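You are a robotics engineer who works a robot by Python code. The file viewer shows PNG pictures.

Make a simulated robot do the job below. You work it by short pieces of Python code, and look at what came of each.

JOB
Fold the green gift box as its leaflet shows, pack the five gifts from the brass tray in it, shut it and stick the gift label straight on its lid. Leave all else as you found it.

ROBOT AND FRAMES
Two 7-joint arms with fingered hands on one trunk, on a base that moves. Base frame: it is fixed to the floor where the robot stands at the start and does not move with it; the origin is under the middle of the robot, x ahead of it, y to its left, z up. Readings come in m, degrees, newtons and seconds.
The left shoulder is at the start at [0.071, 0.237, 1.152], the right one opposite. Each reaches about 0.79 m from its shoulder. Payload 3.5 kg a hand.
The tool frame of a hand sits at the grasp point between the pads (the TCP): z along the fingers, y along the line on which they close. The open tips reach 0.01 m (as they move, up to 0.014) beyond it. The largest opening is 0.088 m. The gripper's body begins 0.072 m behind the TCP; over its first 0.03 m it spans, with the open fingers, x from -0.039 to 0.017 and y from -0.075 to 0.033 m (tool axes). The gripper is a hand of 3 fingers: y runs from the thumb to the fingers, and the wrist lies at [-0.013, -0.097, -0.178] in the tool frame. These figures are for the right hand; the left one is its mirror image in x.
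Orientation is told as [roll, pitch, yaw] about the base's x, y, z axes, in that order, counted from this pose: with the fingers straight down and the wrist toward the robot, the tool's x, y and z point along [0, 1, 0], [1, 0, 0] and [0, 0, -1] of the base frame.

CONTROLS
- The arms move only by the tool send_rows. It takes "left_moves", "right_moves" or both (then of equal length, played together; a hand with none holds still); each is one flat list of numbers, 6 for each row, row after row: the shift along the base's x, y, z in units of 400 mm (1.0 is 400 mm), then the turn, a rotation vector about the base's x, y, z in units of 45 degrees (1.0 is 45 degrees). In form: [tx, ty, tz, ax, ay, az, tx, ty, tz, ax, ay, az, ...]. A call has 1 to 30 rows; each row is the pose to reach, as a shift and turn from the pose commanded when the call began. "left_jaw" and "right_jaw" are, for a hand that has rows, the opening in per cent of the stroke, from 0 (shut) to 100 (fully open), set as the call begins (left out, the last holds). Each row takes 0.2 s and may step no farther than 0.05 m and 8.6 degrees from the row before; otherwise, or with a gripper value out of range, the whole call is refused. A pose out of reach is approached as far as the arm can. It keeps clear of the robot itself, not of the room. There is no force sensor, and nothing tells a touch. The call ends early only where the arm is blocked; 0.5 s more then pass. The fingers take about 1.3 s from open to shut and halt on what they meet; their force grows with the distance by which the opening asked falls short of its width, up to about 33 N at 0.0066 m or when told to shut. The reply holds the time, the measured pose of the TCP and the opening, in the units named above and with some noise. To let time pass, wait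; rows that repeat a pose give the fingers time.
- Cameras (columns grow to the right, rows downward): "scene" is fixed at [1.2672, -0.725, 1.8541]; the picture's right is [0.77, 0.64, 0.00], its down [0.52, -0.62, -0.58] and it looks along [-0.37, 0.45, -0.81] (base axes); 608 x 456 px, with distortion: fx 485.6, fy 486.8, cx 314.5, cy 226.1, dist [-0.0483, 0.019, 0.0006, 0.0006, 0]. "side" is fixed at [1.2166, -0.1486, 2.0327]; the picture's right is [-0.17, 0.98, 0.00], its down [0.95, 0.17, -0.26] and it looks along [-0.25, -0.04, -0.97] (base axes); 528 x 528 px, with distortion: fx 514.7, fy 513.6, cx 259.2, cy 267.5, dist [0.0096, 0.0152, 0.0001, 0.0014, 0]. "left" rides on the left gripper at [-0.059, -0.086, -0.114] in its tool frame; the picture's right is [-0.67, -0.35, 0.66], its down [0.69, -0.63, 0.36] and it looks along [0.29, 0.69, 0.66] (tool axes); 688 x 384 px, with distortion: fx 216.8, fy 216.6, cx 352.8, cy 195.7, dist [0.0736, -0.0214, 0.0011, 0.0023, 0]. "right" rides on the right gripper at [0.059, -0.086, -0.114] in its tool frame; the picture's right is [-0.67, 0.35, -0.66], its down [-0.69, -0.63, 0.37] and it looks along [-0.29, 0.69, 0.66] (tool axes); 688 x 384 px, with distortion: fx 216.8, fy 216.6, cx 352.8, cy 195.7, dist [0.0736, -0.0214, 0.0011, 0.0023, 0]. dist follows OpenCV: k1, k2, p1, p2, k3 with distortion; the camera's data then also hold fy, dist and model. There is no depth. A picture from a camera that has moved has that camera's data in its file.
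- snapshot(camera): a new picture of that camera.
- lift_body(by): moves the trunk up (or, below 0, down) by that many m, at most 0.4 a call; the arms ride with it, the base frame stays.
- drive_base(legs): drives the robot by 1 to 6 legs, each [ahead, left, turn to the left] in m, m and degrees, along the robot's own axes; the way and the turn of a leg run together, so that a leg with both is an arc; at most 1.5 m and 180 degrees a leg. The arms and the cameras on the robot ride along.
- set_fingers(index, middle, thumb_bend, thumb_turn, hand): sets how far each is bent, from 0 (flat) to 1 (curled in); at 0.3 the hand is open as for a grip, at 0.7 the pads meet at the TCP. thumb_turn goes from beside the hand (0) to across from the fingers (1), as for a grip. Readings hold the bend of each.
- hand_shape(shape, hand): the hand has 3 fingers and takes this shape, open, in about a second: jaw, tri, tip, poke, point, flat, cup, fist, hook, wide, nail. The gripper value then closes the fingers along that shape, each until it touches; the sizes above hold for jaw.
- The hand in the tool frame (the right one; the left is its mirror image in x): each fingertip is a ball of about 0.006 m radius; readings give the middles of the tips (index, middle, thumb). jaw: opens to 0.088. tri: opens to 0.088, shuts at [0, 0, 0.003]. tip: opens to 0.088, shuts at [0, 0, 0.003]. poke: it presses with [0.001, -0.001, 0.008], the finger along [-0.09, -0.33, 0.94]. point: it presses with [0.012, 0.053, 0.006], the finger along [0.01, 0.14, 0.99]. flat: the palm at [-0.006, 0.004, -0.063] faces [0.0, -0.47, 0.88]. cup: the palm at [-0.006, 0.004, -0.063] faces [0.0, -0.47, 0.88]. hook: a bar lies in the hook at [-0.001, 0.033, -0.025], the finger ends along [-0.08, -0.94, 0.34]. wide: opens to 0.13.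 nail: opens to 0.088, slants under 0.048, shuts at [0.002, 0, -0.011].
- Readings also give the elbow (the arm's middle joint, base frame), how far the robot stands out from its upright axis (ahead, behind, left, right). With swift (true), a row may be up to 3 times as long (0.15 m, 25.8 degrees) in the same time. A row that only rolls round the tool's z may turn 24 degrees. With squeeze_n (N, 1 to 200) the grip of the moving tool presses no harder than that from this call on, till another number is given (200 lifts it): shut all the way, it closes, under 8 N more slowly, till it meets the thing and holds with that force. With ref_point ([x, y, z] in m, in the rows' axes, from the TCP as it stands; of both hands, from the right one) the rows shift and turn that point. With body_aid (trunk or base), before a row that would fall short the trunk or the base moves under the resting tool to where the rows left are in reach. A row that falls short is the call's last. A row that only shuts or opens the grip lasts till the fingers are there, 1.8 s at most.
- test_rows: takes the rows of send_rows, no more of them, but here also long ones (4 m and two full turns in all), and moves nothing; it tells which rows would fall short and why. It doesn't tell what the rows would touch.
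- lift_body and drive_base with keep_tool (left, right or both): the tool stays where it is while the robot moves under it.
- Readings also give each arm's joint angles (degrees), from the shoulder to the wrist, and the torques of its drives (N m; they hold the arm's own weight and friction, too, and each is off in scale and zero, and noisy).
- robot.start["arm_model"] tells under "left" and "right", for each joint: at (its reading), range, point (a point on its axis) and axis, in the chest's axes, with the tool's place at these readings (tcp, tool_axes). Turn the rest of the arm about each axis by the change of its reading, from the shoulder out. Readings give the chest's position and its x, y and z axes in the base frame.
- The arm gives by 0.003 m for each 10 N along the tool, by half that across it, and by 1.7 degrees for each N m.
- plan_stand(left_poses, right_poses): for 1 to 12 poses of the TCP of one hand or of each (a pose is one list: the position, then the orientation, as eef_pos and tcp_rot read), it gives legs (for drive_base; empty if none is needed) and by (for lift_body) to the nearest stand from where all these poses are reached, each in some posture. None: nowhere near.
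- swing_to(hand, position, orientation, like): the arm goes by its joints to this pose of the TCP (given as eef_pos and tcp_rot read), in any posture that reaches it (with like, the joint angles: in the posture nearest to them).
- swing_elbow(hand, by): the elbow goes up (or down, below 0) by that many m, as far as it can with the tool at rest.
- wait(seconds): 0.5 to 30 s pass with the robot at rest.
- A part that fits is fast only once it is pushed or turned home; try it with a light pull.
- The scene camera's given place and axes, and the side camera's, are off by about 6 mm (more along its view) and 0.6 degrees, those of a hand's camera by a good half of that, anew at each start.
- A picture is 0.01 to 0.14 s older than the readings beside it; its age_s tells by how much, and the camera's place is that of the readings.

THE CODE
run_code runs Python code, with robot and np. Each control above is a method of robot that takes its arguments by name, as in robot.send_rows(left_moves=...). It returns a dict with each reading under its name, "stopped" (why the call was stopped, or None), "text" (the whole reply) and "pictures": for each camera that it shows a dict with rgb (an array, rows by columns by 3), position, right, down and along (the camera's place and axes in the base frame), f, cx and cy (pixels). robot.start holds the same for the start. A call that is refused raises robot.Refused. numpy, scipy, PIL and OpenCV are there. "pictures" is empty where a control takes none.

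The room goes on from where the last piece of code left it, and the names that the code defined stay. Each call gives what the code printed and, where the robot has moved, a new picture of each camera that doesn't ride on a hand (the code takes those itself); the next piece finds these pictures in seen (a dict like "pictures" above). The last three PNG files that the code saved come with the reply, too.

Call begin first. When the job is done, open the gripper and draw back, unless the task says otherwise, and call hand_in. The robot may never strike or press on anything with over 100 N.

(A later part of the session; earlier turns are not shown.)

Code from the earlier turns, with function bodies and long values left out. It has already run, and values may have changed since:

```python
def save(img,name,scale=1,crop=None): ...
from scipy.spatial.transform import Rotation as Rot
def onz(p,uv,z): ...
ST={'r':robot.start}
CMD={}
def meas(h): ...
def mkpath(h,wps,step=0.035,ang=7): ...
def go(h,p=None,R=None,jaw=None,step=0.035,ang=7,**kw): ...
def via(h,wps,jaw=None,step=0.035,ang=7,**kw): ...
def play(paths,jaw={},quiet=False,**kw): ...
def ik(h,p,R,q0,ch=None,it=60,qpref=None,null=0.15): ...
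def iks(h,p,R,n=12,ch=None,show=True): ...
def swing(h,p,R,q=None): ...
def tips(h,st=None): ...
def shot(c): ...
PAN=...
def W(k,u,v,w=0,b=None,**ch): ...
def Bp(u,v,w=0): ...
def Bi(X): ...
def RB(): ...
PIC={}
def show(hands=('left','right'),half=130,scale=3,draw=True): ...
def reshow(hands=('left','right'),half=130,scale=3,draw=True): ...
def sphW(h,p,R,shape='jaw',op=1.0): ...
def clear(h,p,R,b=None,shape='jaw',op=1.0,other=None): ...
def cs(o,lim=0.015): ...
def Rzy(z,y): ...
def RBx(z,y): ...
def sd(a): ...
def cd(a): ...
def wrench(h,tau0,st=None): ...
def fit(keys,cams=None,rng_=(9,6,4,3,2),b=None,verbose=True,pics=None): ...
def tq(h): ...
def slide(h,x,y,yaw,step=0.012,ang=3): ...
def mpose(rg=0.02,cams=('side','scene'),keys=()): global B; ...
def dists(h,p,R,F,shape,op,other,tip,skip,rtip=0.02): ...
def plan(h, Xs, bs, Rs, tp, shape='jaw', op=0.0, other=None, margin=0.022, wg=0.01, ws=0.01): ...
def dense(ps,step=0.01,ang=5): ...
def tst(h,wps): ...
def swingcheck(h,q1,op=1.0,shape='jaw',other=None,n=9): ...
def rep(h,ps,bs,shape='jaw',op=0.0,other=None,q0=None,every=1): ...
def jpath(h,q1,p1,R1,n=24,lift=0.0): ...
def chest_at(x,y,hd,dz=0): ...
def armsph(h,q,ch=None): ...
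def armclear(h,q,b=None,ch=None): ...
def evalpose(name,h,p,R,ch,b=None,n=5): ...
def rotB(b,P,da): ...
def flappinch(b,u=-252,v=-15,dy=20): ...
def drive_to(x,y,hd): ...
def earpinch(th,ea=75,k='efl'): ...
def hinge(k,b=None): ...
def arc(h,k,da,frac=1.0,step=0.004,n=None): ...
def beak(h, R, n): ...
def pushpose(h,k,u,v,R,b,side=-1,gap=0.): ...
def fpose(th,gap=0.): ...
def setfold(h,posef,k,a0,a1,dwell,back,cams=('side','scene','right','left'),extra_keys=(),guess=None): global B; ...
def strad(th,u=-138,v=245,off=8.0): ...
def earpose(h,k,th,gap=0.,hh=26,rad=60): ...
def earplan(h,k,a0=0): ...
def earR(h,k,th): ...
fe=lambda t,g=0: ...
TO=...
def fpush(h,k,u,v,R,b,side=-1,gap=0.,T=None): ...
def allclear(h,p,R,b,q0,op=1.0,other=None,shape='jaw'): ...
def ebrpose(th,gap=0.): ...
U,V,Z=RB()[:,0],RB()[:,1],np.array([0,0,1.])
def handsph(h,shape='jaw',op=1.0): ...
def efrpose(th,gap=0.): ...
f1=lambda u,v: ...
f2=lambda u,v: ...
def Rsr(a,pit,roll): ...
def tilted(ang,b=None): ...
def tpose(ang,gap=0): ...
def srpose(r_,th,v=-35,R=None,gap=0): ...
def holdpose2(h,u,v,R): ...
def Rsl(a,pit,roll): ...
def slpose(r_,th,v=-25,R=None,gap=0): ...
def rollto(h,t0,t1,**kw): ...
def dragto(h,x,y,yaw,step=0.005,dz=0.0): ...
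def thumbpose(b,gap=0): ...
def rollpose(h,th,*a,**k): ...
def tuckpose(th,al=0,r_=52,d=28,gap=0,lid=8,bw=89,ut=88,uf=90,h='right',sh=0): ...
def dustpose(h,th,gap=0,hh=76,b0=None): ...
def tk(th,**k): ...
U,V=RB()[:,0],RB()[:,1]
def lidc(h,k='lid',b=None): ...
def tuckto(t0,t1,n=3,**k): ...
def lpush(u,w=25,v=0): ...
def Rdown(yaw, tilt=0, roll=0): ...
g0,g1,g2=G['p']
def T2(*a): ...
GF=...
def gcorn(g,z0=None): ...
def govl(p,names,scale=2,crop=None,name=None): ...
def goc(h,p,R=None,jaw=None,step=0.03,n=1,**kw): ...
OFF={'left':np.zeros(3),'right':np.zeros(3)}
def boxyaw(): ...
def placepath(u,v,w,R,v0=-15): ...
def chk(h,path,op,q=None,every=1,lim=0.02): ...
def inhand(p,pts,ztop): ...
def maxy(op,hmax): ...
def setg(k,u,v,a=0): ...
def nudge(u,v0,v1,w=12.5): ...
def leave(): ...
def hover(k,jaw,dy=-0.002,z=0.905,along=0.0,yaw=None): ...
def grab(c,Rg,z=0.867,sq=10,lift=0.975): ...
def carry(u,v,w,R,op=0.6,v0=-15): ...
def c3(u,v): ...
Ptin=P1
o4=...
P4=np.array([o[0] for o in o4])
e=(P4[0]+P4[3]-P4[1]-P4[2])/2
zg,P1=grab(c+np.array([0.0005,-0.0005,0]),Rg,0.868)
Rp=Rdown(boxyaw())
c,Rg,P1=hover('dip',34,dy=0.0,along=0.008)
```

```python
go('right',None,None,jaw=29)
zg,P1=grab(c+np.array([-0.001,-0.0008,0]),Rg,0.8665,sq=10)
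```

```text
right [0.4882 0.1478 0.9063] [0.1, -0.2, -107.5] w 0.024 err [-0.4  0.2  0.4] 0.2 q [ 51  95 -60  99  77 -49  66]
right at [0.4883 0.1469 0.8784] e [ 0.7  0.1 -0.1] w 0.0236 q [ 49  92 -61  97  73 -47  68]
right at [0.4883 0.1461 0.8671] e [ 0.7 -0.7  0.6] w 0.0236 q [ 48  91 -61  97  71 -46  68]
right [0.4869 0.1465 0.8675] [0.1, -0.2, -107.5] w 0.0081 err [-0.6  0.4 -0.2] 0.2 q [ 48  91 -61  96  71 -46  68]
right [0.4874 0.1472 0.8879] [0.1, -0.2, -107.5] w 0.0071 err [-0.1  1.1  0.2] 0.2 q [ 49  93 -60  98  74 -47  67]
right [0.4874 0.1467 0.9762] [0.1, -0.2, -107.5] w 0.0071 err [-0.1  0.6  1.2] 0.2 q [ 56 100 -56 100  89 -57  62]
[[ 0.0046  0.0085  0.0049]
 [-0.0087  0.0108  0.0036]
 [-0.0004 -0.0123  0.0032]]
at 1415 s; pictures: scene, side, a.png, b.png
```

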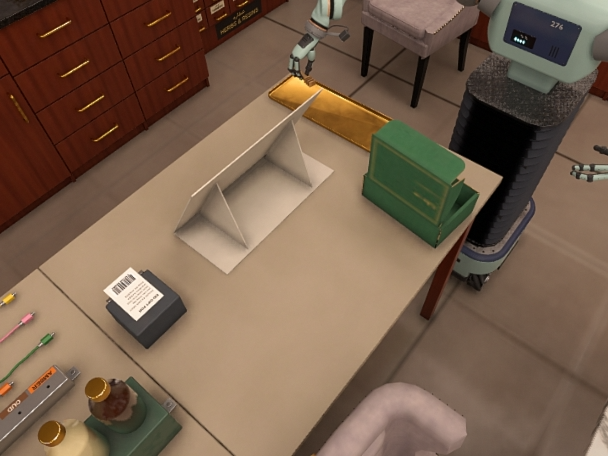

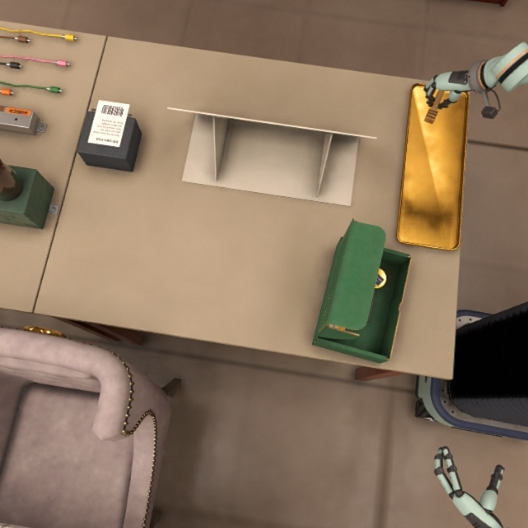

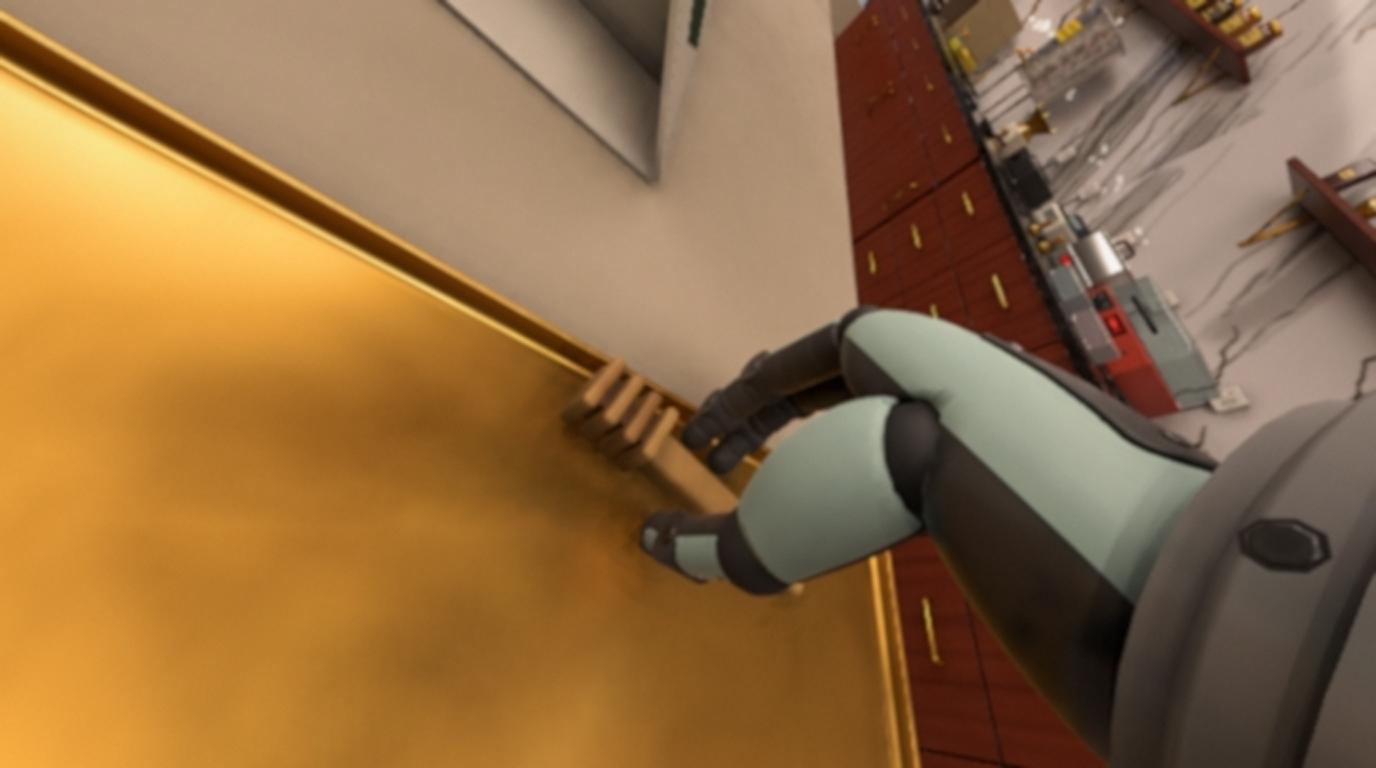

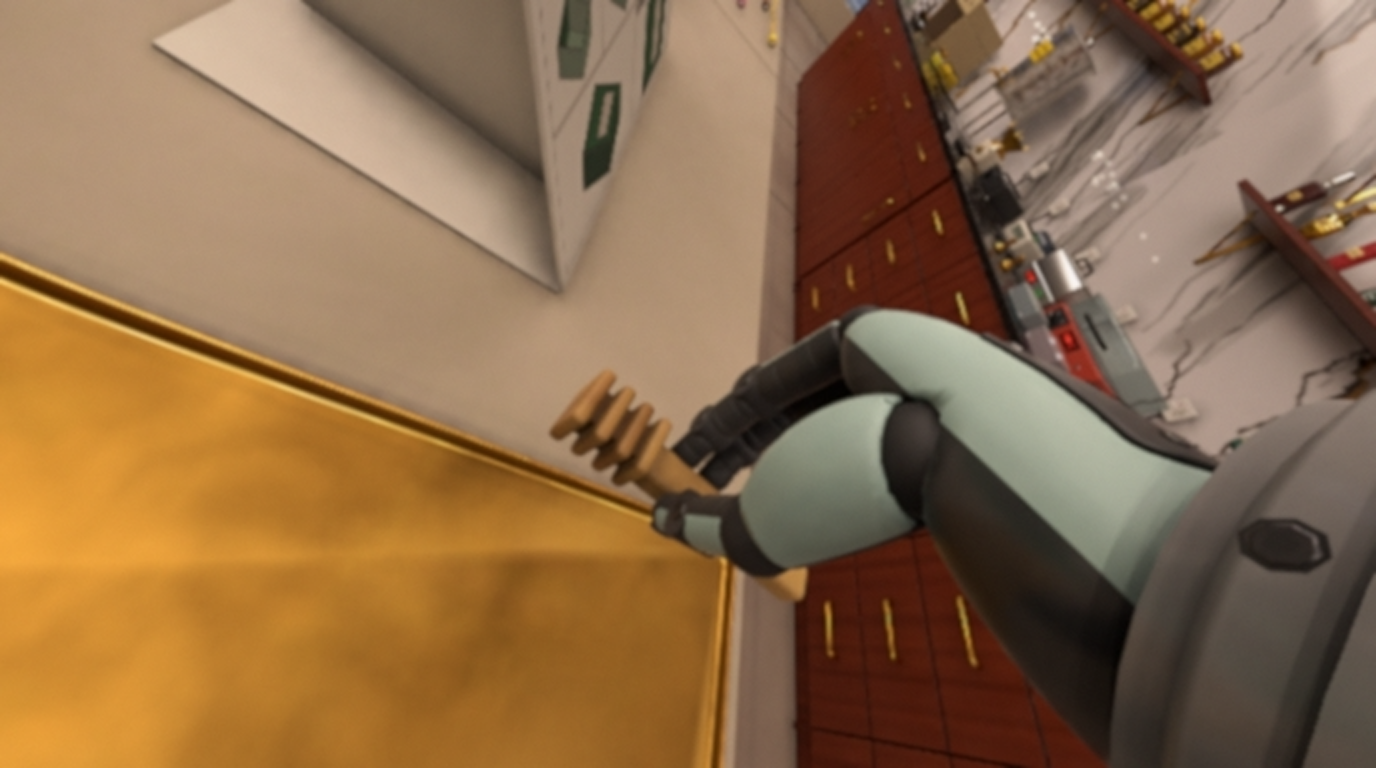

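```python
print('oud',[np.round(Bi(onz(PIC['right'],(u/2-0.25,v/2-0.25),0.8525+0.024)),1) for u,v in ((444,431),(492,389),(604,482),(574,530))])
print('dip',inhand(P1,[(582,403),(795,585)],meas('right')[0][2]-0.003))
via('right',[([0.60,0.16,0.976],Rp)],step=0.02,quiet=True)
carry(-54,-48,zg*1000-853+2,Rp,op=0.2,v0=-48)
P2=shot('right');save(P2['rgb'],'b.png',2);print(ST['r']['right_width'])
```

```text
oud [array([-35.4, -34.8,  24. ]), array([-35.4,  -8.5,  24. ]), array([29.9, -7.9, 24. ]), array([ 30.8, -34.2,  24. ])]
dip [[ 43.1  -4.7   3.1]
 [-60.   -1.2   2.9]]
[334 -76 123] {} {} [ 61  91 -55 117  82 -71  78] 
[265 -79 123] {} {} [ 65  79 -54 120  82 -86  92] 
[195 -82 122] {} {} [ 70  67 -56 120  82 -98 104] 
[125 -85 122] {} {} [  77   55  -61  116   84 -107  115] 
[ 53 -75 118] {} {} [  83   43  -65  106   84 -110  119] 
[-18 -65 114] {} {} [  87   30  -67   93   82 -110  119] 
[-54 -48 108] {} {} [  87   22  -65   81   78 -107  114] 
[-54 -48  60] {'f': 11} {} [  81   19  -65   79   70 -104  112] 
[-54 -48  23] {'base': 13, 'f': 3, 'table': 17} {} [  76   16  -63   77   62 -102  109] 
right at [1.0188 0.0907 0.8773] e [0.5 0.4 1.3] w 0.0066 q [ 84  21 -75  79  70 -95 115]
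0.0066
at 1424 s; pictures: scene, side, b.png
```

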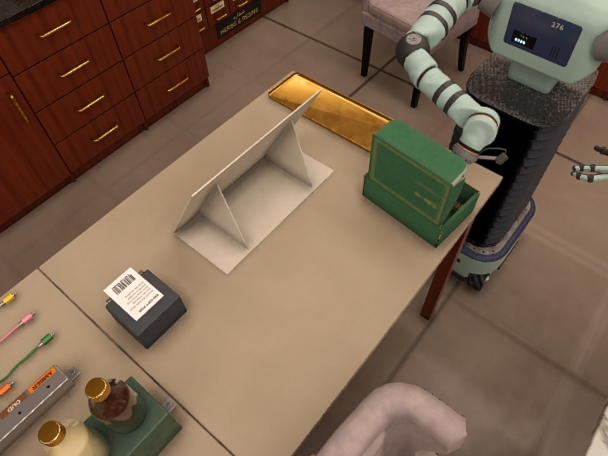

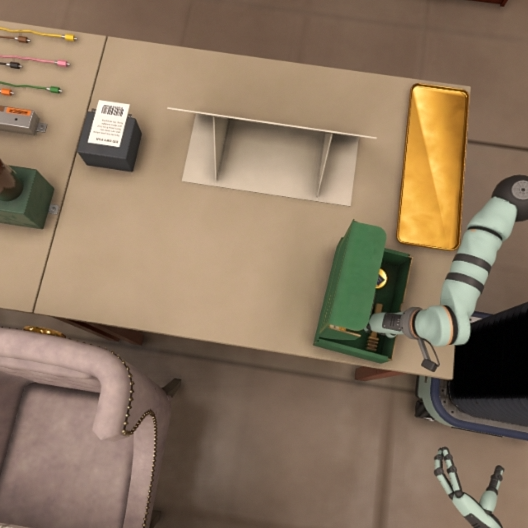

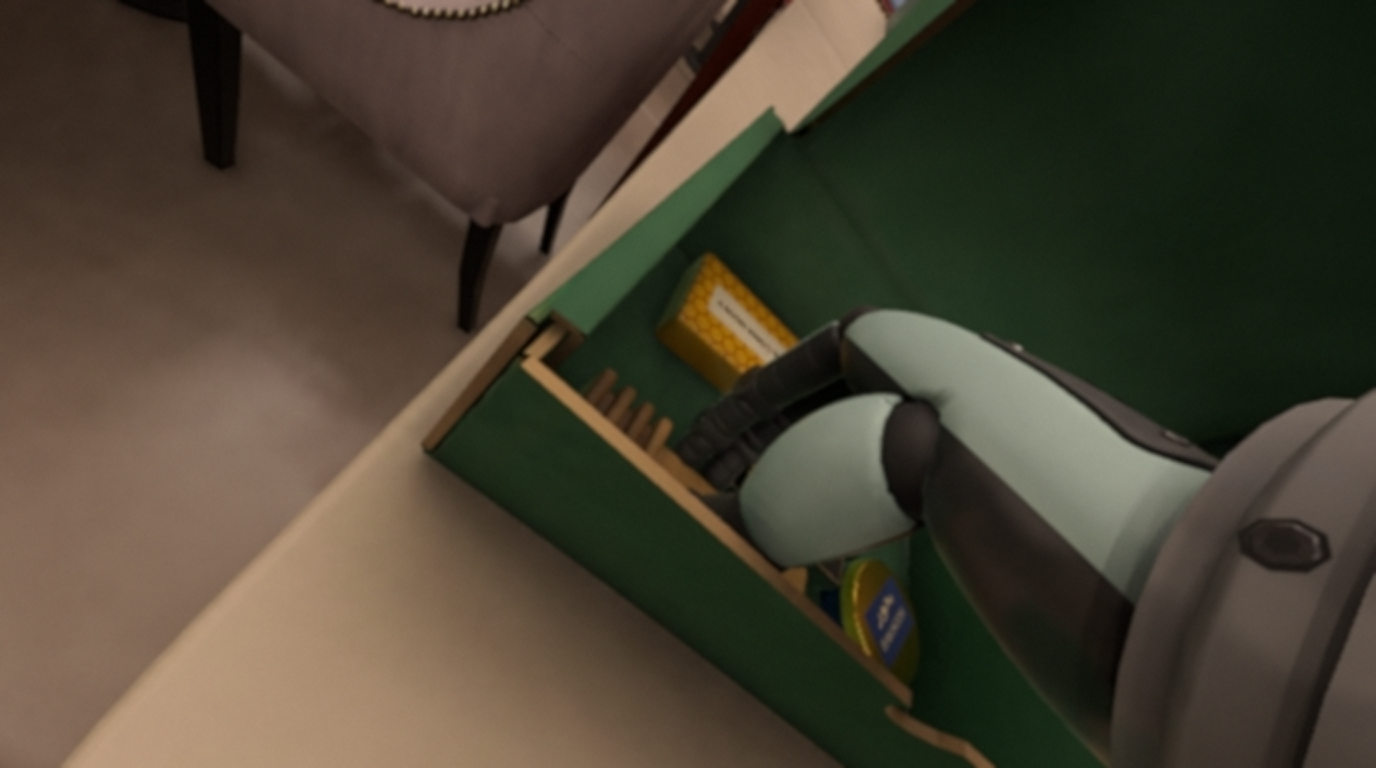

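```python
goc('right',Bp(-53,-44,17),Rp,step=0.003,n=0)
goc('right',Bp(-48,-44,15.5),Rp,step=0.003,n=0)
go('right',None,None,jaw=24)
go('right',Bp(-48,-43,60)+OFF['right'],Rp,step=0.008)
go('right',Bp(10,-20,110),Rp,step=0.02,jaw=100)
show(hands=('right',))
B=fit(['pose','lid','t'],cams=('side','scene','right'),rng_=(7,5,4,3,2));Rp=Rdown(boxyaw());reshow(('right',),draw=False)
```

```text
right at [1.0157 0.0868 0.87  ] e [-1.2  0.3  0.5] w 0.0066 q [ 84  20 -75  78  69 -94 114]
right at [1.0113 0.0885 0.8682] e [-0.6  1.5  0.2] w 0.0066 q [ 83  21 -76  79  69 -94 114]
right [1.0112 0.0883 0.8678] [0.1, 0.1, -95.9] w 0.0225 err [ 0.4  1.9 -1.6] 0.1 q [ 83  21 -75  79  69 -94 114]
right [1.0111 0.0859 0.9141] [0.1, 0.0, -95.9] w 0.0227 err [0.4 0.4 0.2] 0.1 q [ 87  23 -72  81  74 -99 114]
right [0.9503 0.0694 0.9621] [0.1, 0.0, -95.9] w 0.0833 err [-1.4  0.3 -0.4] 0.1 q [  89   34  -70   88   80 -100  109]
fit x 0.9600(±0.2), y 0.0499(±0.2), yaw -185.0(±0.1), lid 6.1(±0.2), t 80.1(±0.4)
at 1430 s; pictures: scene, side, fix.png, right.png
```

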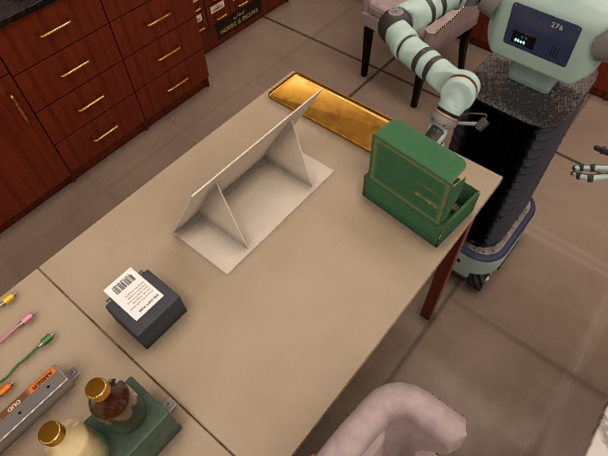

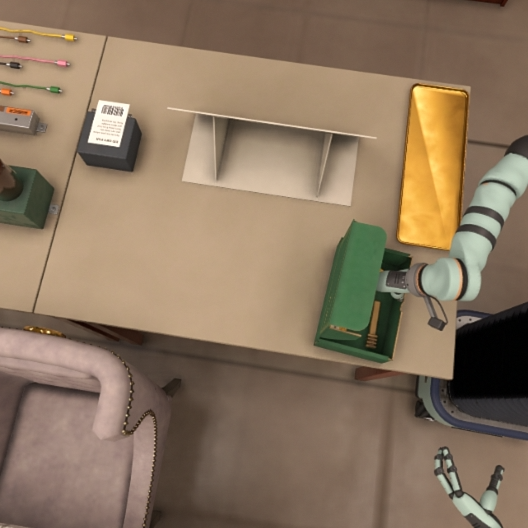

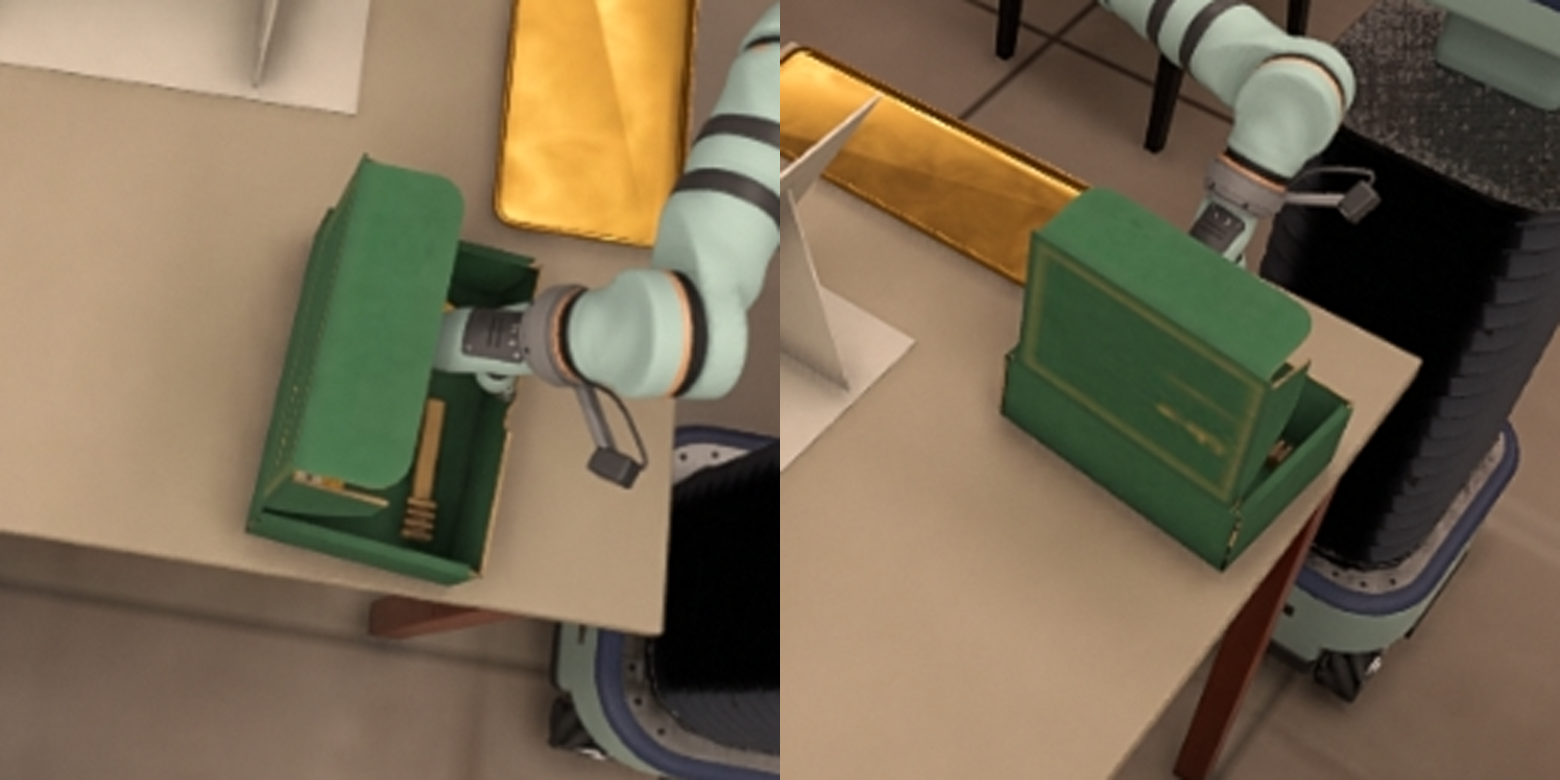

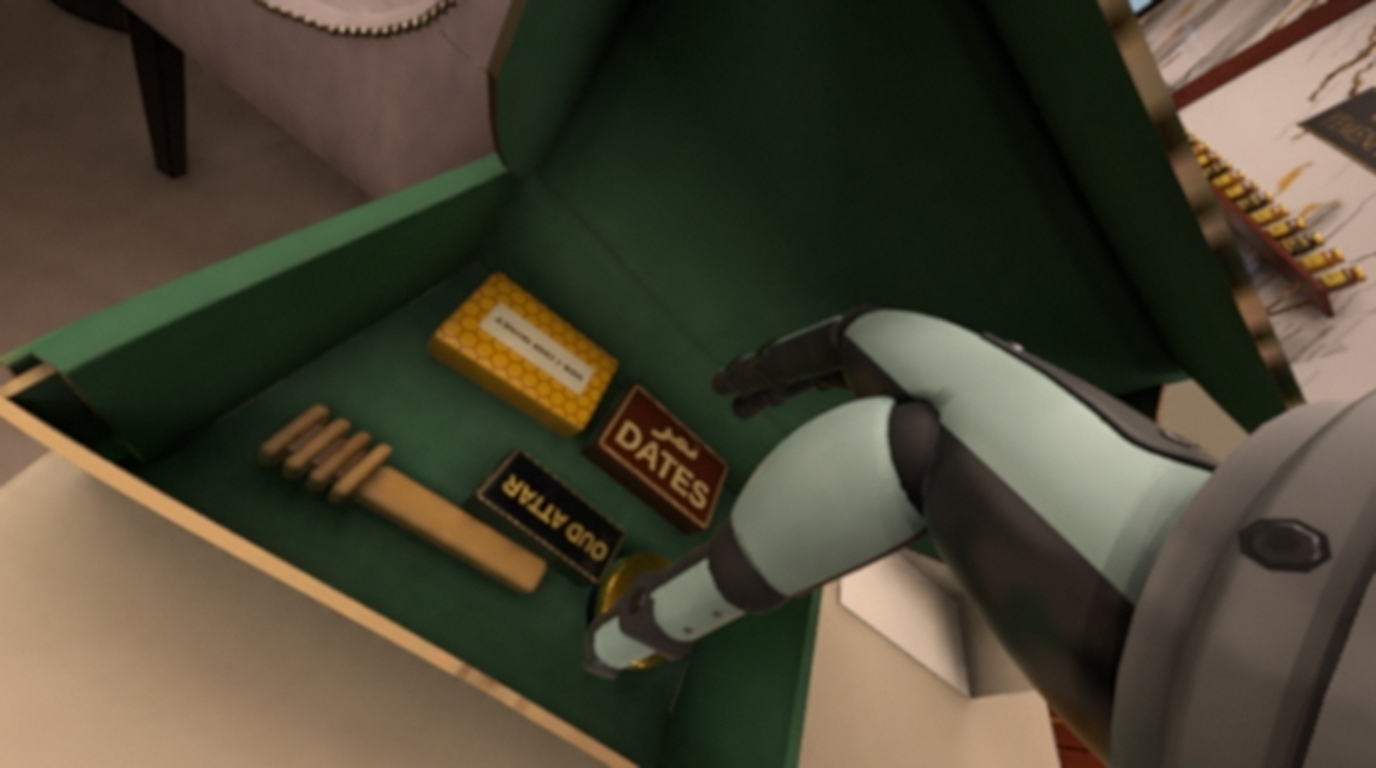

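```python
P1=PIC['right']
print('dip',[np.round(Bi(onz(P1,(u/2-0.25,v/2-0.25),0.8525+h)),1) for u,v,h in ((320,405,.021),(264,443,.021),(545,560,.016),(528,590,.014))])
print('oud',[np.round(Bi(onz(P1,(u/2-0.25,v/2-0.25),0.8525+.024)),1) for u,v in ((476,495),(520,449),(625,533),(596,582))])
print('fwall',[np.round(Bi(onz(P1,(u/2-0.25,v/2-0.25),0.8525+.075)),1) for u,v in ((12,400),(200,515),(468,664),(530,702),(635,765))])
for k in ('f','b','lid','t','dr','dl','sl','pl','il'): print(k,PAN[k][:3],np.round(np.array(PAN[k][3])*1000).astype(int).tolist())
print(B)
```

```text
dip [array([-91.7, -37.1,  21. ]), array([-91.8, -56. ,  21. ]), array([ 11.8, -35.6,  16. ]), array([ 13.4, -48.3,  14. ])]
oud [array([-30.3, -33.1,  24. ]), array([-29.2,  -6.6,  24. ]), array([36.5, -7.1, 24. ]), array([ 35.3, -33.2,  24. ])]
fwall [array([-112.7,  -84.8,   75. ]), array([-75.7, -84.9,  75. ]), array([ -7.7, -84.5,  75. ]), array([ 13.2, -84.8,  75. ]), array([ 53.6, -84.6,  75. ])]
f ('base', (0, -78), (0, -1)) [[-118000, -78000], [118000, -78000], [118000, -153000], [10000, -153000], [0, -143000], [-10000, -153000], [-118000, -153000]]
b ('base', (0, 78), (0, 1)) [[-118000, 78000], [118000, 78000], [118000, 153000], [-118000, 153000]]
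lid ('b', (0, 153), (0, 1)) [[-109000, 153000], [109000, 153000], [109000, 305000], [-109000, 305000]]
t ('lid', (0, 305), (0, 1)) [[-105000, 305000], [105000, 305000], [105000, 360000], [101000, 370000], [91000, 374000], [-91000, 374000], [-101000, 370000], [-105000, 360000]]
dr ('lid', (109, 0), (1, 0)) [[109000, 156000], [125000, 160000], [140000, 170000], [160000, 194000], [176000, 222000], [176000, 274000], [109000, 298000]]
dl ('lid', (-109, 0), (-1, 0)) [[-109000, 156000], [-125000, 160000], [-140000, 170000], [-160000, 194000], [-176000, 222000], [-176000, 274000], [-109000, 298000]]
sl ('base', (-122, 0), (-1, 0)) [[-122000, -78000], [-196000, -78000], [-196000, 78000], [-122000, 78000]]
pl ('sl', (-196, 0), (-1, 0)) [[-196000, -75000], [-204000, -75000], [-204000, 75000], [-196000, 75000]]
il ('pl', (-204, 0), (-1, 0)) [[-204000, -74000], [-276500, -71500], [-276500, 71500], [-204000, 74000]]
{'x': np.float64(0.9600422599000966), 'y': np.float64(0.04987839177774366), 'z': 0.8525, 'yaw': np.float64(-184.98960262079817), 'rx': 0.0, 'ry': 0.0, 'f': np.float64(86.04241267715484), 'b': np.float64(86.27303174095323), 'lid': np.float64(6.073049516994359), 't': np.float64(80.13378710935845), 'efr': 90, 'ebr': 90, 'sr': 90, 'pr': 90, 'ir': 90, 'dr': np.float64(90.81412632372283), 'efl': 90, 'ebl': 90, 'sl': np.float64(91.12674066326055), 'pl': 90, 'il': 90, 'dl': np.float64(95.72384868793914)}
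at 1430 s; pictures: none, as the robot has not moved
```

```python
def lhold(yaw,lean,tilt,v,use='thumb',op=1.0):
    # yaw: thumb->fingers heading in box frame (90=+V); lean: hand leans outward (-U); tilt>0 fingers raised
    y=np.array([cd(yaw),sd(yaw),0]);z=-Z*cd(tilt)+y*sd(tilt);Rb=Rzy(z,y)
    Rb=Rot.from_rotvec(np.radians(-lean)*np.array([0,1,0])).as_matrix()@Rb
    R=RB()@Rb;T=TO['left'][2] if use=='thumb' else TO['left'][:2].mean(0)
    return Bp(-118.5,v,76.6+6)-R@T,R
res=[]
for use,yaws,tilts,vs in (('thumb',(90,110,130),(15,30),(-55,)),('fing',(0,15),(0,),(-45,-20))):
  for yaw in yaws:
    for tilt in tilts:
      for lean in (25,40):
        for v in vs:
          p,R=lhold(yaw,lean,tilt,v,use)
          m={}
          for ld in range(5,95,10):
              o=clear('left',p,R,dict(B,lid=ld),'jaw',1.0)
              for k in ('lid','dl','t','table','sl','b'): m[k]=min(m.get(k,1),o[k])
          s=iks('left',p,R,n=8,show=False)
          print(use,yaw,tilt,lean,v,{k:round(x*1000) for k,x in m.items()},[(np.round(o[0]).astype(int).tolist(),round(o[1])) for o in s[:1]])
```

```text
thumb 90 15 25 -55 {'lid': 6, 'dl': 3, 't': 14, 'table': 79, 'sl': 1, 'b': 45} [([46, 30, -22, 99, 51, -76, 71], 45)]
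thumb 90 15 40 -55 {'lid': 8, 'dl': 3, 't': 14, 'table': 79, 'sl': 1, 'b': 44} [([43, 35, -23, 98, 57, -60, 71], 46)]
thumb 90 30 25 -55 {'lid': 6, 'dl': 3, 't': 14, 'table': 79, 'sl': 2, 'b': 68} [([36, 19, -14, 107, 29, -70, 65], 37)]
thumb 90 30 40 -55 {'lid': 8, 'dl': 3, 't': 14, 'table': 79, 'sl': 2, 'b': 67} [([34, 26, -16, 106, 32, -57, 75], 38)]
thumb 110 15 25 -55 {'lid': 7, 'dl': 3, 't': 14, 'table': 79, 'sl': 1, 'b': 53} [([49, 26, -22, 99, 47, -98, 95], 45)]
thumb 110 15 40 -55 {'lid': 8, 'dl': 3, 't': 14, 'table': 75, 'sl': 1, 'b': 52} [([45, 30, -20, 99, 53, -85, 95], 45)]
thumb 110 30 25 -55 {'lid': 6, 'dl': 3, 't': 13, 'table': 79, 'sl': 1, 'b': 73} [([39, 8, -12, 106, 17, -92, 80], 31)]
thumb 110 30 40 -55 {'lid': 8, 'dl': 4, 't': 14, 'table': 79, 'sl': 1, 'b': 72} [([36, 12, -10, 107, 27, -86, 88], 35)]
thumb 130 15 25 -55 {'lid': 7, 'dl': 4, 't': 7, 'table': 79, 'sl': 1, 'b': 81} [([109, 48, -112, 97, -138, 67, -67], 26)]
thumb 130 15 40 -55 {'lid': 9, 'dl': 4, 't': 14, 'table': 71, 'sl': 1, 'b': 78} [([47, 19, -13, 96, 54, -112, 114], 42)]
thumb 130 30 25 -55 {'lid': 6, 'dl': 4, 't': 11, 'table': 79, 'sl': 1, 'b': 93} [([53, 25, -33, 101, 135, 124, -137], 29)]
thumb 130 30 40 -55 {'lid': 8, 'dl': 4, 't': 14, 'table': 79, 'sl': 1, 'b': 92} [([42, 0, -3, 102, 20, -110, 99], 23)]
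fing 0 0 25 -45 {'lid': 5, 'dl': 3, 't': 15, 'table': 79, 'sl': 2, 'b': 113} [([76, 48, -74, 54, -51, 83, 61], 52)]
fing 0 0 25 -20 {'lid': 4, 'dl': 2, 't': 35, 'table': 79, 'sl': 2, 'b': 88} [([79, 41, -73, 38, -55, 92, 55], 36)]
fing 0 0 40 -45 {'lid': 6, 'dl': 3, 't': 16, 'table': 60, 'sl': 2, 'b': 113} [([69, 42, -64, 41, -49, 95, 48], 39)]
fing 0 0 40 -20 {'lid': 4, 'dl': 2, 't': 37, 'table': 58, 'sl': 2, 'b': 88} [([80, 28, -106, 11, -123, -114, -74], 9)]
fing 15 0 25 -45 {'lid': 4, 'dl': 1, 't': 14, 'table': 78, 'sl': 1, 'b': 113} [([75, 57, -77, 70, -42, 62, 82], 68)]
fing 15 0 25 -20 {'lid': 2, 'dl': 1, 't': 34, 'table': 78, 'sl': 1, 'b': 89} [([75, 51, -72, 60, -48, 69, 80], 58)]
fing 15 0 40 -45 {'lid': 5, 'dl': 1, 't': 15, 'table': 60, 'sl': 0, 'b': 113} [([48, 23, 3, 61, 129, -107, -34], 35)]
fing 15 0 40 -20 {'lid': 3, 'dl': 1, 't': 36, 'table': 58, 'sl': 0, 'b': 88} [([67, 45, -65, 50, -41, 78, 67], 48)]
at 1430 s; pictures: none, as the robot has not moved
```

```python
pl_,Rl_=lhold(90,30,15,-52)
ph=np.array([1.28,0.16,1.08])
print(meas('left')[0],ST['r']['left_joint angles'])
s=iks('left',ph,Rl_)
q1,e,_=ik('left',ph,Rl_,np.array([55,50,-30,110,60,-70,70.]),None,it=80);print(q1,e)
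swingcheck('left',q1)
```

```text
[1.2502 0.2529 1.0514] [106.0, 112.6, -121.8, 120.9, -156.2, -38.2, -28.2]
   [ 24  94  -6 118  97 -45  62] margin 26 elbow [1.52 0.54 1.17] 
   [  39  104  -29  120  -98   32 -137] margin 24 elbow [1.51 0.55 1.22] 
   [ 126   -1  122  121   -6 -128  -35] margin 22 elbow [1.1  0.33 1.27] 
   [ -8 136  -1 116  46   7 109] margin 11 elbow [1.43 0.53 1.34] 
   [  -8  138   -2  116 -117  -10  -78] margin 9 elbow [1.43 0.53 1.35] 
[ 22.9307  91.4917  -3.8525 118.4043  96.9444 -47.8589  62.6503] 3.9132986388584955e-16
0.0 [1.25 0.25 1.05] elb [1.51 0.57 1.24] wr [1.43 0.33 1.11] {}
0.12 [1.24 0.21 1.14] elb [1.51 0.56 1.24] wr [1.42 0.31 1.12] {}
0.25 [1.27 0.16 1.21] elb [1.51 0.55 1.24] wr [1.4  0.3  1.14] {}
0.38 [1.32 0.12 1.24] elb [1.51 0.53 1.23] wr [1.38 0.29 1.15] {}
0.5 [1.37 0.09 1.22] elb [1.51 0.53 1.22] wr [1.37 0.28 1.16] {}
0.62 [1.39 0.08 1.17] elb [1.51 0.52 1.21] wr [1.36 0.28 1.17] {}
0.75 [1.38 0.09 1.11] elb [1.51 0.52 1.19] wr [1.36 0.28 1.18] {}
0.88 [1.34 0.12 1.07] elb [1.51 0.53 1.17] wr [1.36 0.28 1.19] {}
1.0 [1.28 0.16 1.08] elb [1.52 0.54 1.16] wr [1.38 0.29 1.2 ] {}
at 1430 s; pictures: none, as the robot has not moved
```

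```python
go('right',Bp(10,-110,130),Rp,step=0.025,quiet=True)
swing('left',ph,Rl_,q1)
path=mkpath('left',[(pl_+Z*0.06-U*0.03,Rl_),(pl_+Z*0.015,Rl_)],0.025)
chk('left',path,1.0,every=2)
play({'left':path},{'left':100})
goc('left',pl_+Z*0.006,Rl_,step=0.004)
show(hands=('left','right'))
B=fit(['pose','lid','sl'],cams=('side','scene','left','right'),rng_=(7,5,4,3,2));reshow(('left','right'))
print([np.round(Bi(t),1) for t in tips('left')])
```

```text
swing left [1.2802, 0.1596, 1.0798] [-30.9, -13.0, -87.3] [ 23  92  -6 119  96 -46  62] None 
[-292 -123  219] {} {} [ 32  87 -15 118  90 -49  68] 
[-258  -93  203] {} {} [ 42  77 -23 116  81 -56  75] 
[-224  -64  187] {} {} [ 48  68 -29 112  75 -60  78] 
[-190  -35  171] {} {} [ 53  59 -33 107  69 -63  80] 
[-155   -6  155] {} {} [ 56  50 -35 100  64 -64  80] 
[-135   -4  125] {} {} [ 54  45 -36  99  57 -63  81] 
[-125   -4  110] {'efl': 18, 'sl': 16, 'pl': 16, 'il': 17, 'dl': 13} {} [ 52  43 -36  98  55 -62  81] 
left [1.084  0.0423 0.9626] [-30.9, -13.0, -87.3] w 0.0874 err [-1.4 -0.6  0.5] 0.1 q [ 53  45 -38  99  54 -61  83]
left at [1.0861 0.0425 0.952 ] e [ 0.7 -0.4 -1.1] w 0.0874 q [ 52  45 -38  99  53 -60  82]
fit x 0.9598(±0.2), y 0.0505(±0.2), yaw -185.1(±0.1), lid 5.9(±0.1), sl 90.1(±0.3)
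[array([-127.7,   44.7,  111.4]), array([-139.8,   45.5,  103.2]), array([-119.2,  -51.2,   87.8])]
at 1440 s; pictures: scene, side, fix.png, left.png, right.png
```

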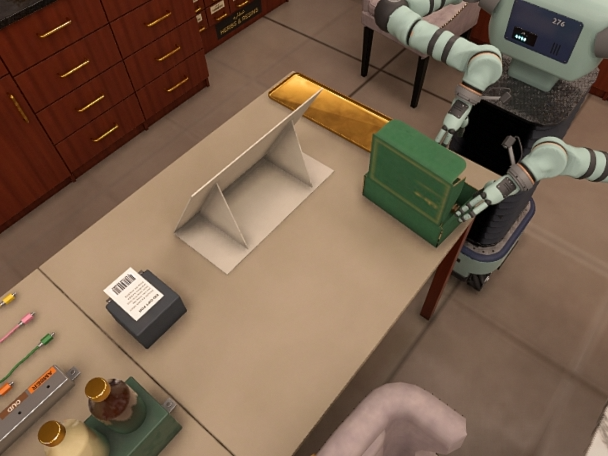

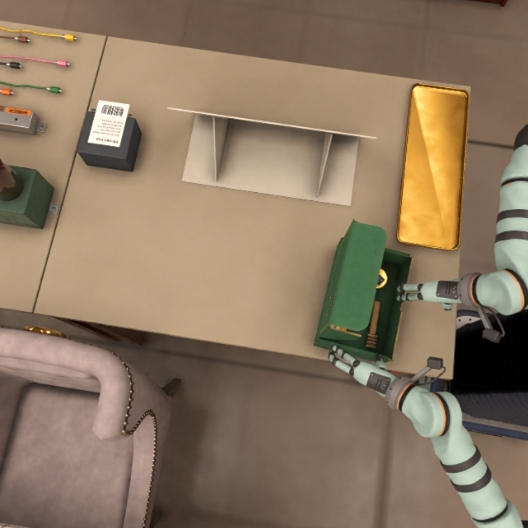

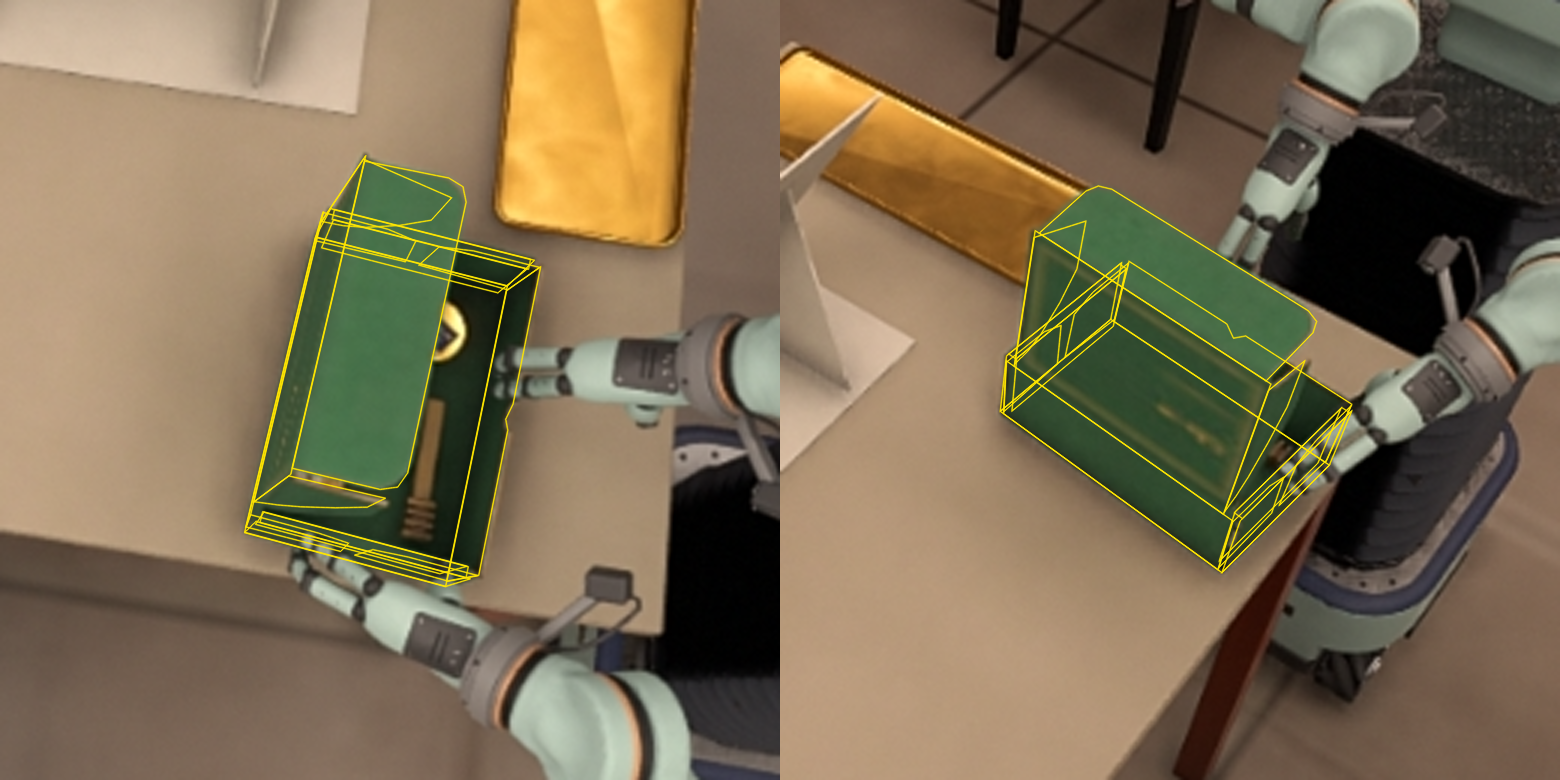

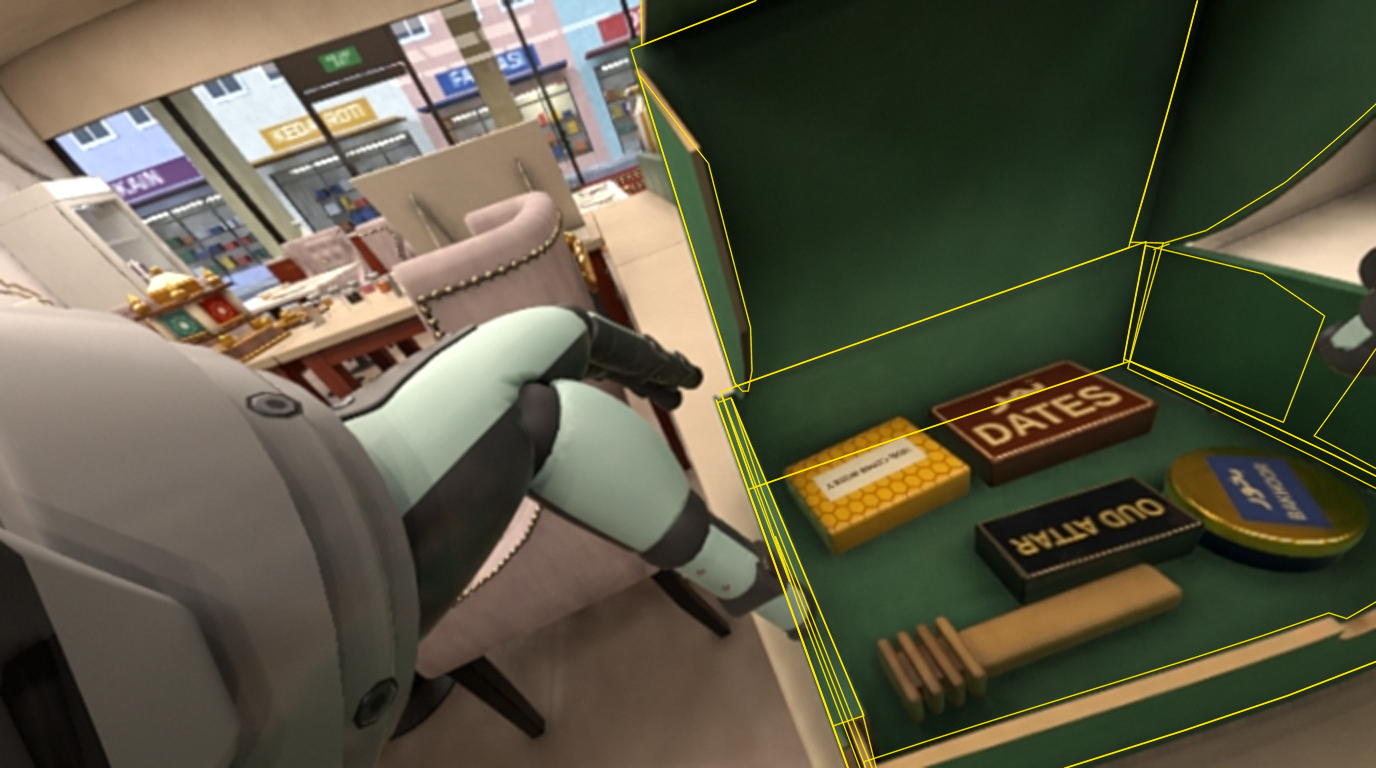

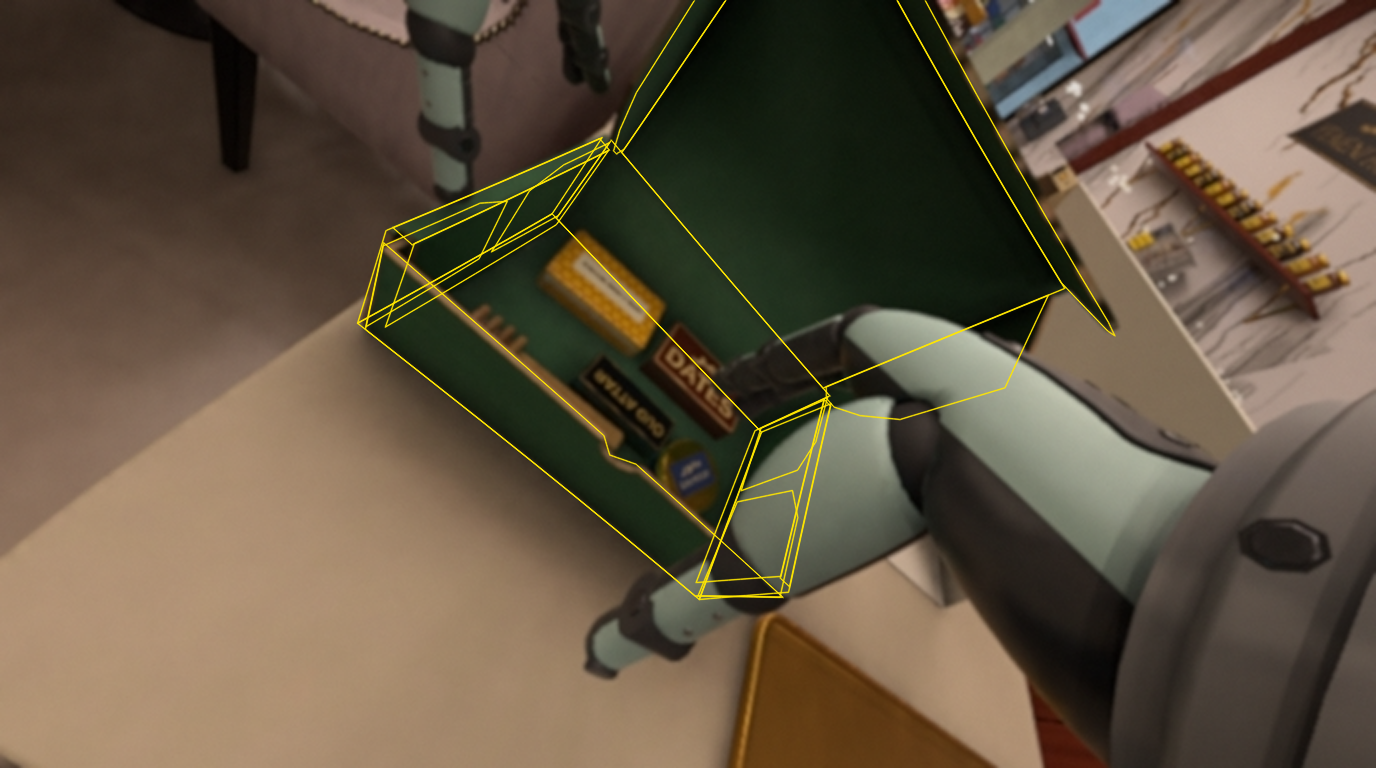

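```python
tauL=tq('left')
p_=CMD['left'][0]+U*0.0005
for dz in (0.005,0.007,0.009):
    go('left',p_-Z*dz,step=0.003,quiet=True);print(dz,np.round(wrench('left',tauL),1),np.round(Bi(tips('left')[2]),1),ST['r']['left_bend'])
def lidb(phi,t,bb=87.5): return dict(B,b=bb,lid=180-bb-phi,t=t)
def lidpose(phi,t=None,a=40,r=45,gap=0.,tilt=None,bb=87.5,u=0,op=100):
    b=lidb(phi,B['t'] if t is None else t,bb)
    F=W('lid',u,305-a,-(8.6+gap),b=b)
    if t is not None:
        Tq=W('t',u,305+r,-8.6,b=b);y=F-Tq;D=np.linalg.norm(y);y/=D;z=np.cross(-U,y);z*=-np.sign(z[2])
        R=Rzy(z,y);return (F+Tq)/2-R[:,2]*0.0028+R[:,0]*0.001,R,(D-0.012)/0.088*100
    R=RBx((0,sd(tilt),-cd(tilt)),(0,cd(tilt),sd(tilt)))
    return F-R@np.array([-0.002,0.006+0.044*op/100,0.0028]),R,op
for ph_,t_ in ((33,80),(33,100),(26,100),(20,98)):
    p,R,j=lidpose(ph_,t_);print(ph_,t_,np.round(Bi(p)),np.round(RB().T@R[:,2],2),round(j,1),'tip',np.round(Bi(W('t',0,374,-2.6,b=lidb(ph_,t_))),1),cs(clear('right',p,R,lidb(ph_,t_),'jaw',j/100),0.015))
oth=sphW('left',*meas('left'),'jaw',1.0);q=np.array(ST['r']['right_joint angles'])
for ph_ in (88,80,70,60,50,40,33):
    tl=np.interp(ph_,[33,60,88],[18,0,-8]);p,R,j=lidpose(ph_,None,a=np.interp(ph_,[33,88],[40,22]),tilt=tl);q,e,_=ik('right',p,R,q,None,it=60,null=0.02)
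    print(ph_,np.round(Bi(p)),cs(clear('right',p,R,lidb(ph_,80),'jaw',1.0,oth),0.03),np.round(q),round(e,3))
```

```text
0.005 [-0.2  1.6  0.4] [-118.7  -51.2   84. ] [0.3, 0.3, 0.3, 0.97]
0.007 [-0.8  1.  -0.9] [-119.7  -54.    81.5] [0.3, 0.3, 0.3, 0.97]
0.009 [-1.5  0.7 -4.1] [-118.3  -52.3   82.7] [0.3, 0.3, 0.3, 0.97]
33 80 [ -1. -46. 140.] [-0.01  0.16 -0.99] 73.0 tip [  0.  -95.2 109. ] {'lid': 1, 't': 2}
33 100 [ -1. -41. 134.] [-0.02  0.35 -0.94] 63.5 tip [  0.  -75.6  95.2] {'lid': 1, 't': 1}
26 100 [ -1. -47. 119.] [-0.02  0.46 -0.89] 63.5 tip [ -0.  -76.9  76. ] {'lid': 1, 't': 1}
20 98 [ -1. -52. 105.] [-0.03  0.53 -0.85] 64.6 tip [ -0.  -78.5  60. ] {'f': 7, 'lid': 1, 't': 1}
88 [ -2.  36. 215.] {'lid': 1, 't': 1} [  98.   23.  -56.   54.   92. -105.   86.] 0.0
80 [ -2.  18. 210.] {'lid': 1, 't': 1} [  95.   26.  -56.   65.   90. -109.   93.] 0.0
70 [ -2.  -3. 200.] {'lid': 1, 't': 2} [  93.   29.  -58.   76.   89. -110.  101.] 0.0
60 [ -2. -22. 187.] {'lid': 1, 't': 4} [  91.   32.  -60.   85.   87. -110.  107.] 0.0
50 [ -2. -38. 167.] {'lid': 1, 't': 4} [  88.   33.  -63.   94.   79. -111.  115.] 0.0
40 [ -2. -50. 146.] {'lid': 1, 't': 4} [  81.   32.  -62.  101.   68. -116.  120.] 0.0
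33 [ -2. -56. 130.] {'lid': 1, 't': 5} [  72.   28.  -57.  104.   57. -120.  119.] 0.0
at 1442 s; pictures: scene, side
```

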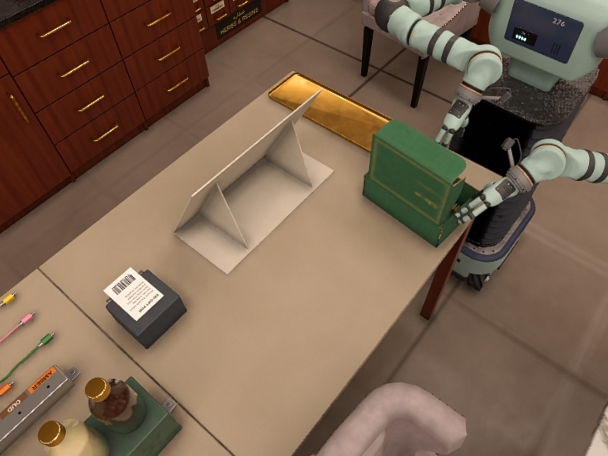

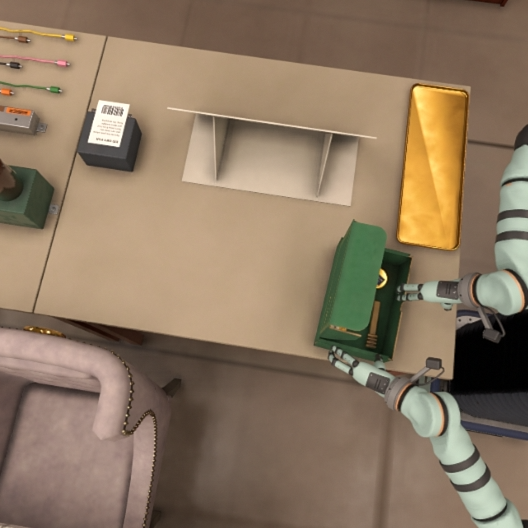

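```python
go('left',p_-Z*0.0112,step=0.003,quiet=True);print(np.round(wrench('left',tauL),1),np.round(Bi(tips('left')[2]),1),ST['r']['left_bend'])
def lp1(ph_,gap=0.,bb=87.5):
    p,R,j=lidpose(ph_,None,a=np.interp(ph_,[33,88],[40,24]),tilt=np.interp(ph_,[33,60,88],[18,0,-8]),gap=gap,bb=bb);return p,R
p0_,R0_=lp1(88,9,86.3)
wps=[(Bp(10,-100,200),Rp),(Bp(0,-60,270),Rp),(p0_+Z*0.052,R0_),(p0_,R0_)]
path=mkpath('right',wps,0.025)
q=np.array(ST['r']['right_joint angles'])
for p,R in path[::2]:
    q,e,_=ik('right',p,R,q,None,it=25,null=0.02);print(np.round(Bi(p)),cs(clear('right',p,R,B,'jaw',1.0,oth),0.03),np.round(q),round(e,3))
tst('right',wps)
```

```text
[-0.7  3.1 -6.7] [-117.6  -52.4   82.2] [0.3, 0.3, 0.31, 0.96]
[  10. -106.  153.] {} [  94.   39.  -72.  107.   92. -111.  128.] 0.0
[  10. -100.  200.] {} [ 100.   41.  -71.  105.   98. -111.  125.] 0.0
[  5. -80. 235.] {} [ 104.   41.  -70.   98.  102. -110.  120.] 0.0
[ -0. -60. 270.] {'t': 29} [ 107.   39.  -69.   90.  104. -110.  114.] 0.0
[ -1. -17. 268.] {'t': 22} [ 106.   34.  -67.   76.  103. -108.  102.] 0.0
[ -2.  25. 266.] {'lid': 24, 't': 23} [ 105.   27.  -63.   56.  100. -106.   88.] 0.0
[ -2.  47. 248.] {'lid': 15, 't': 13} [ 104.   22.  -60.   45.   96. -103.   80.] 0.0
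[ -2.  47. 213.] {'lid': 11, 't': -6} [ 100.   22.  -58.   49.   92. -102.   82.] 0.0
every row is in reach
at 1442 s; pictures: scene, side
```

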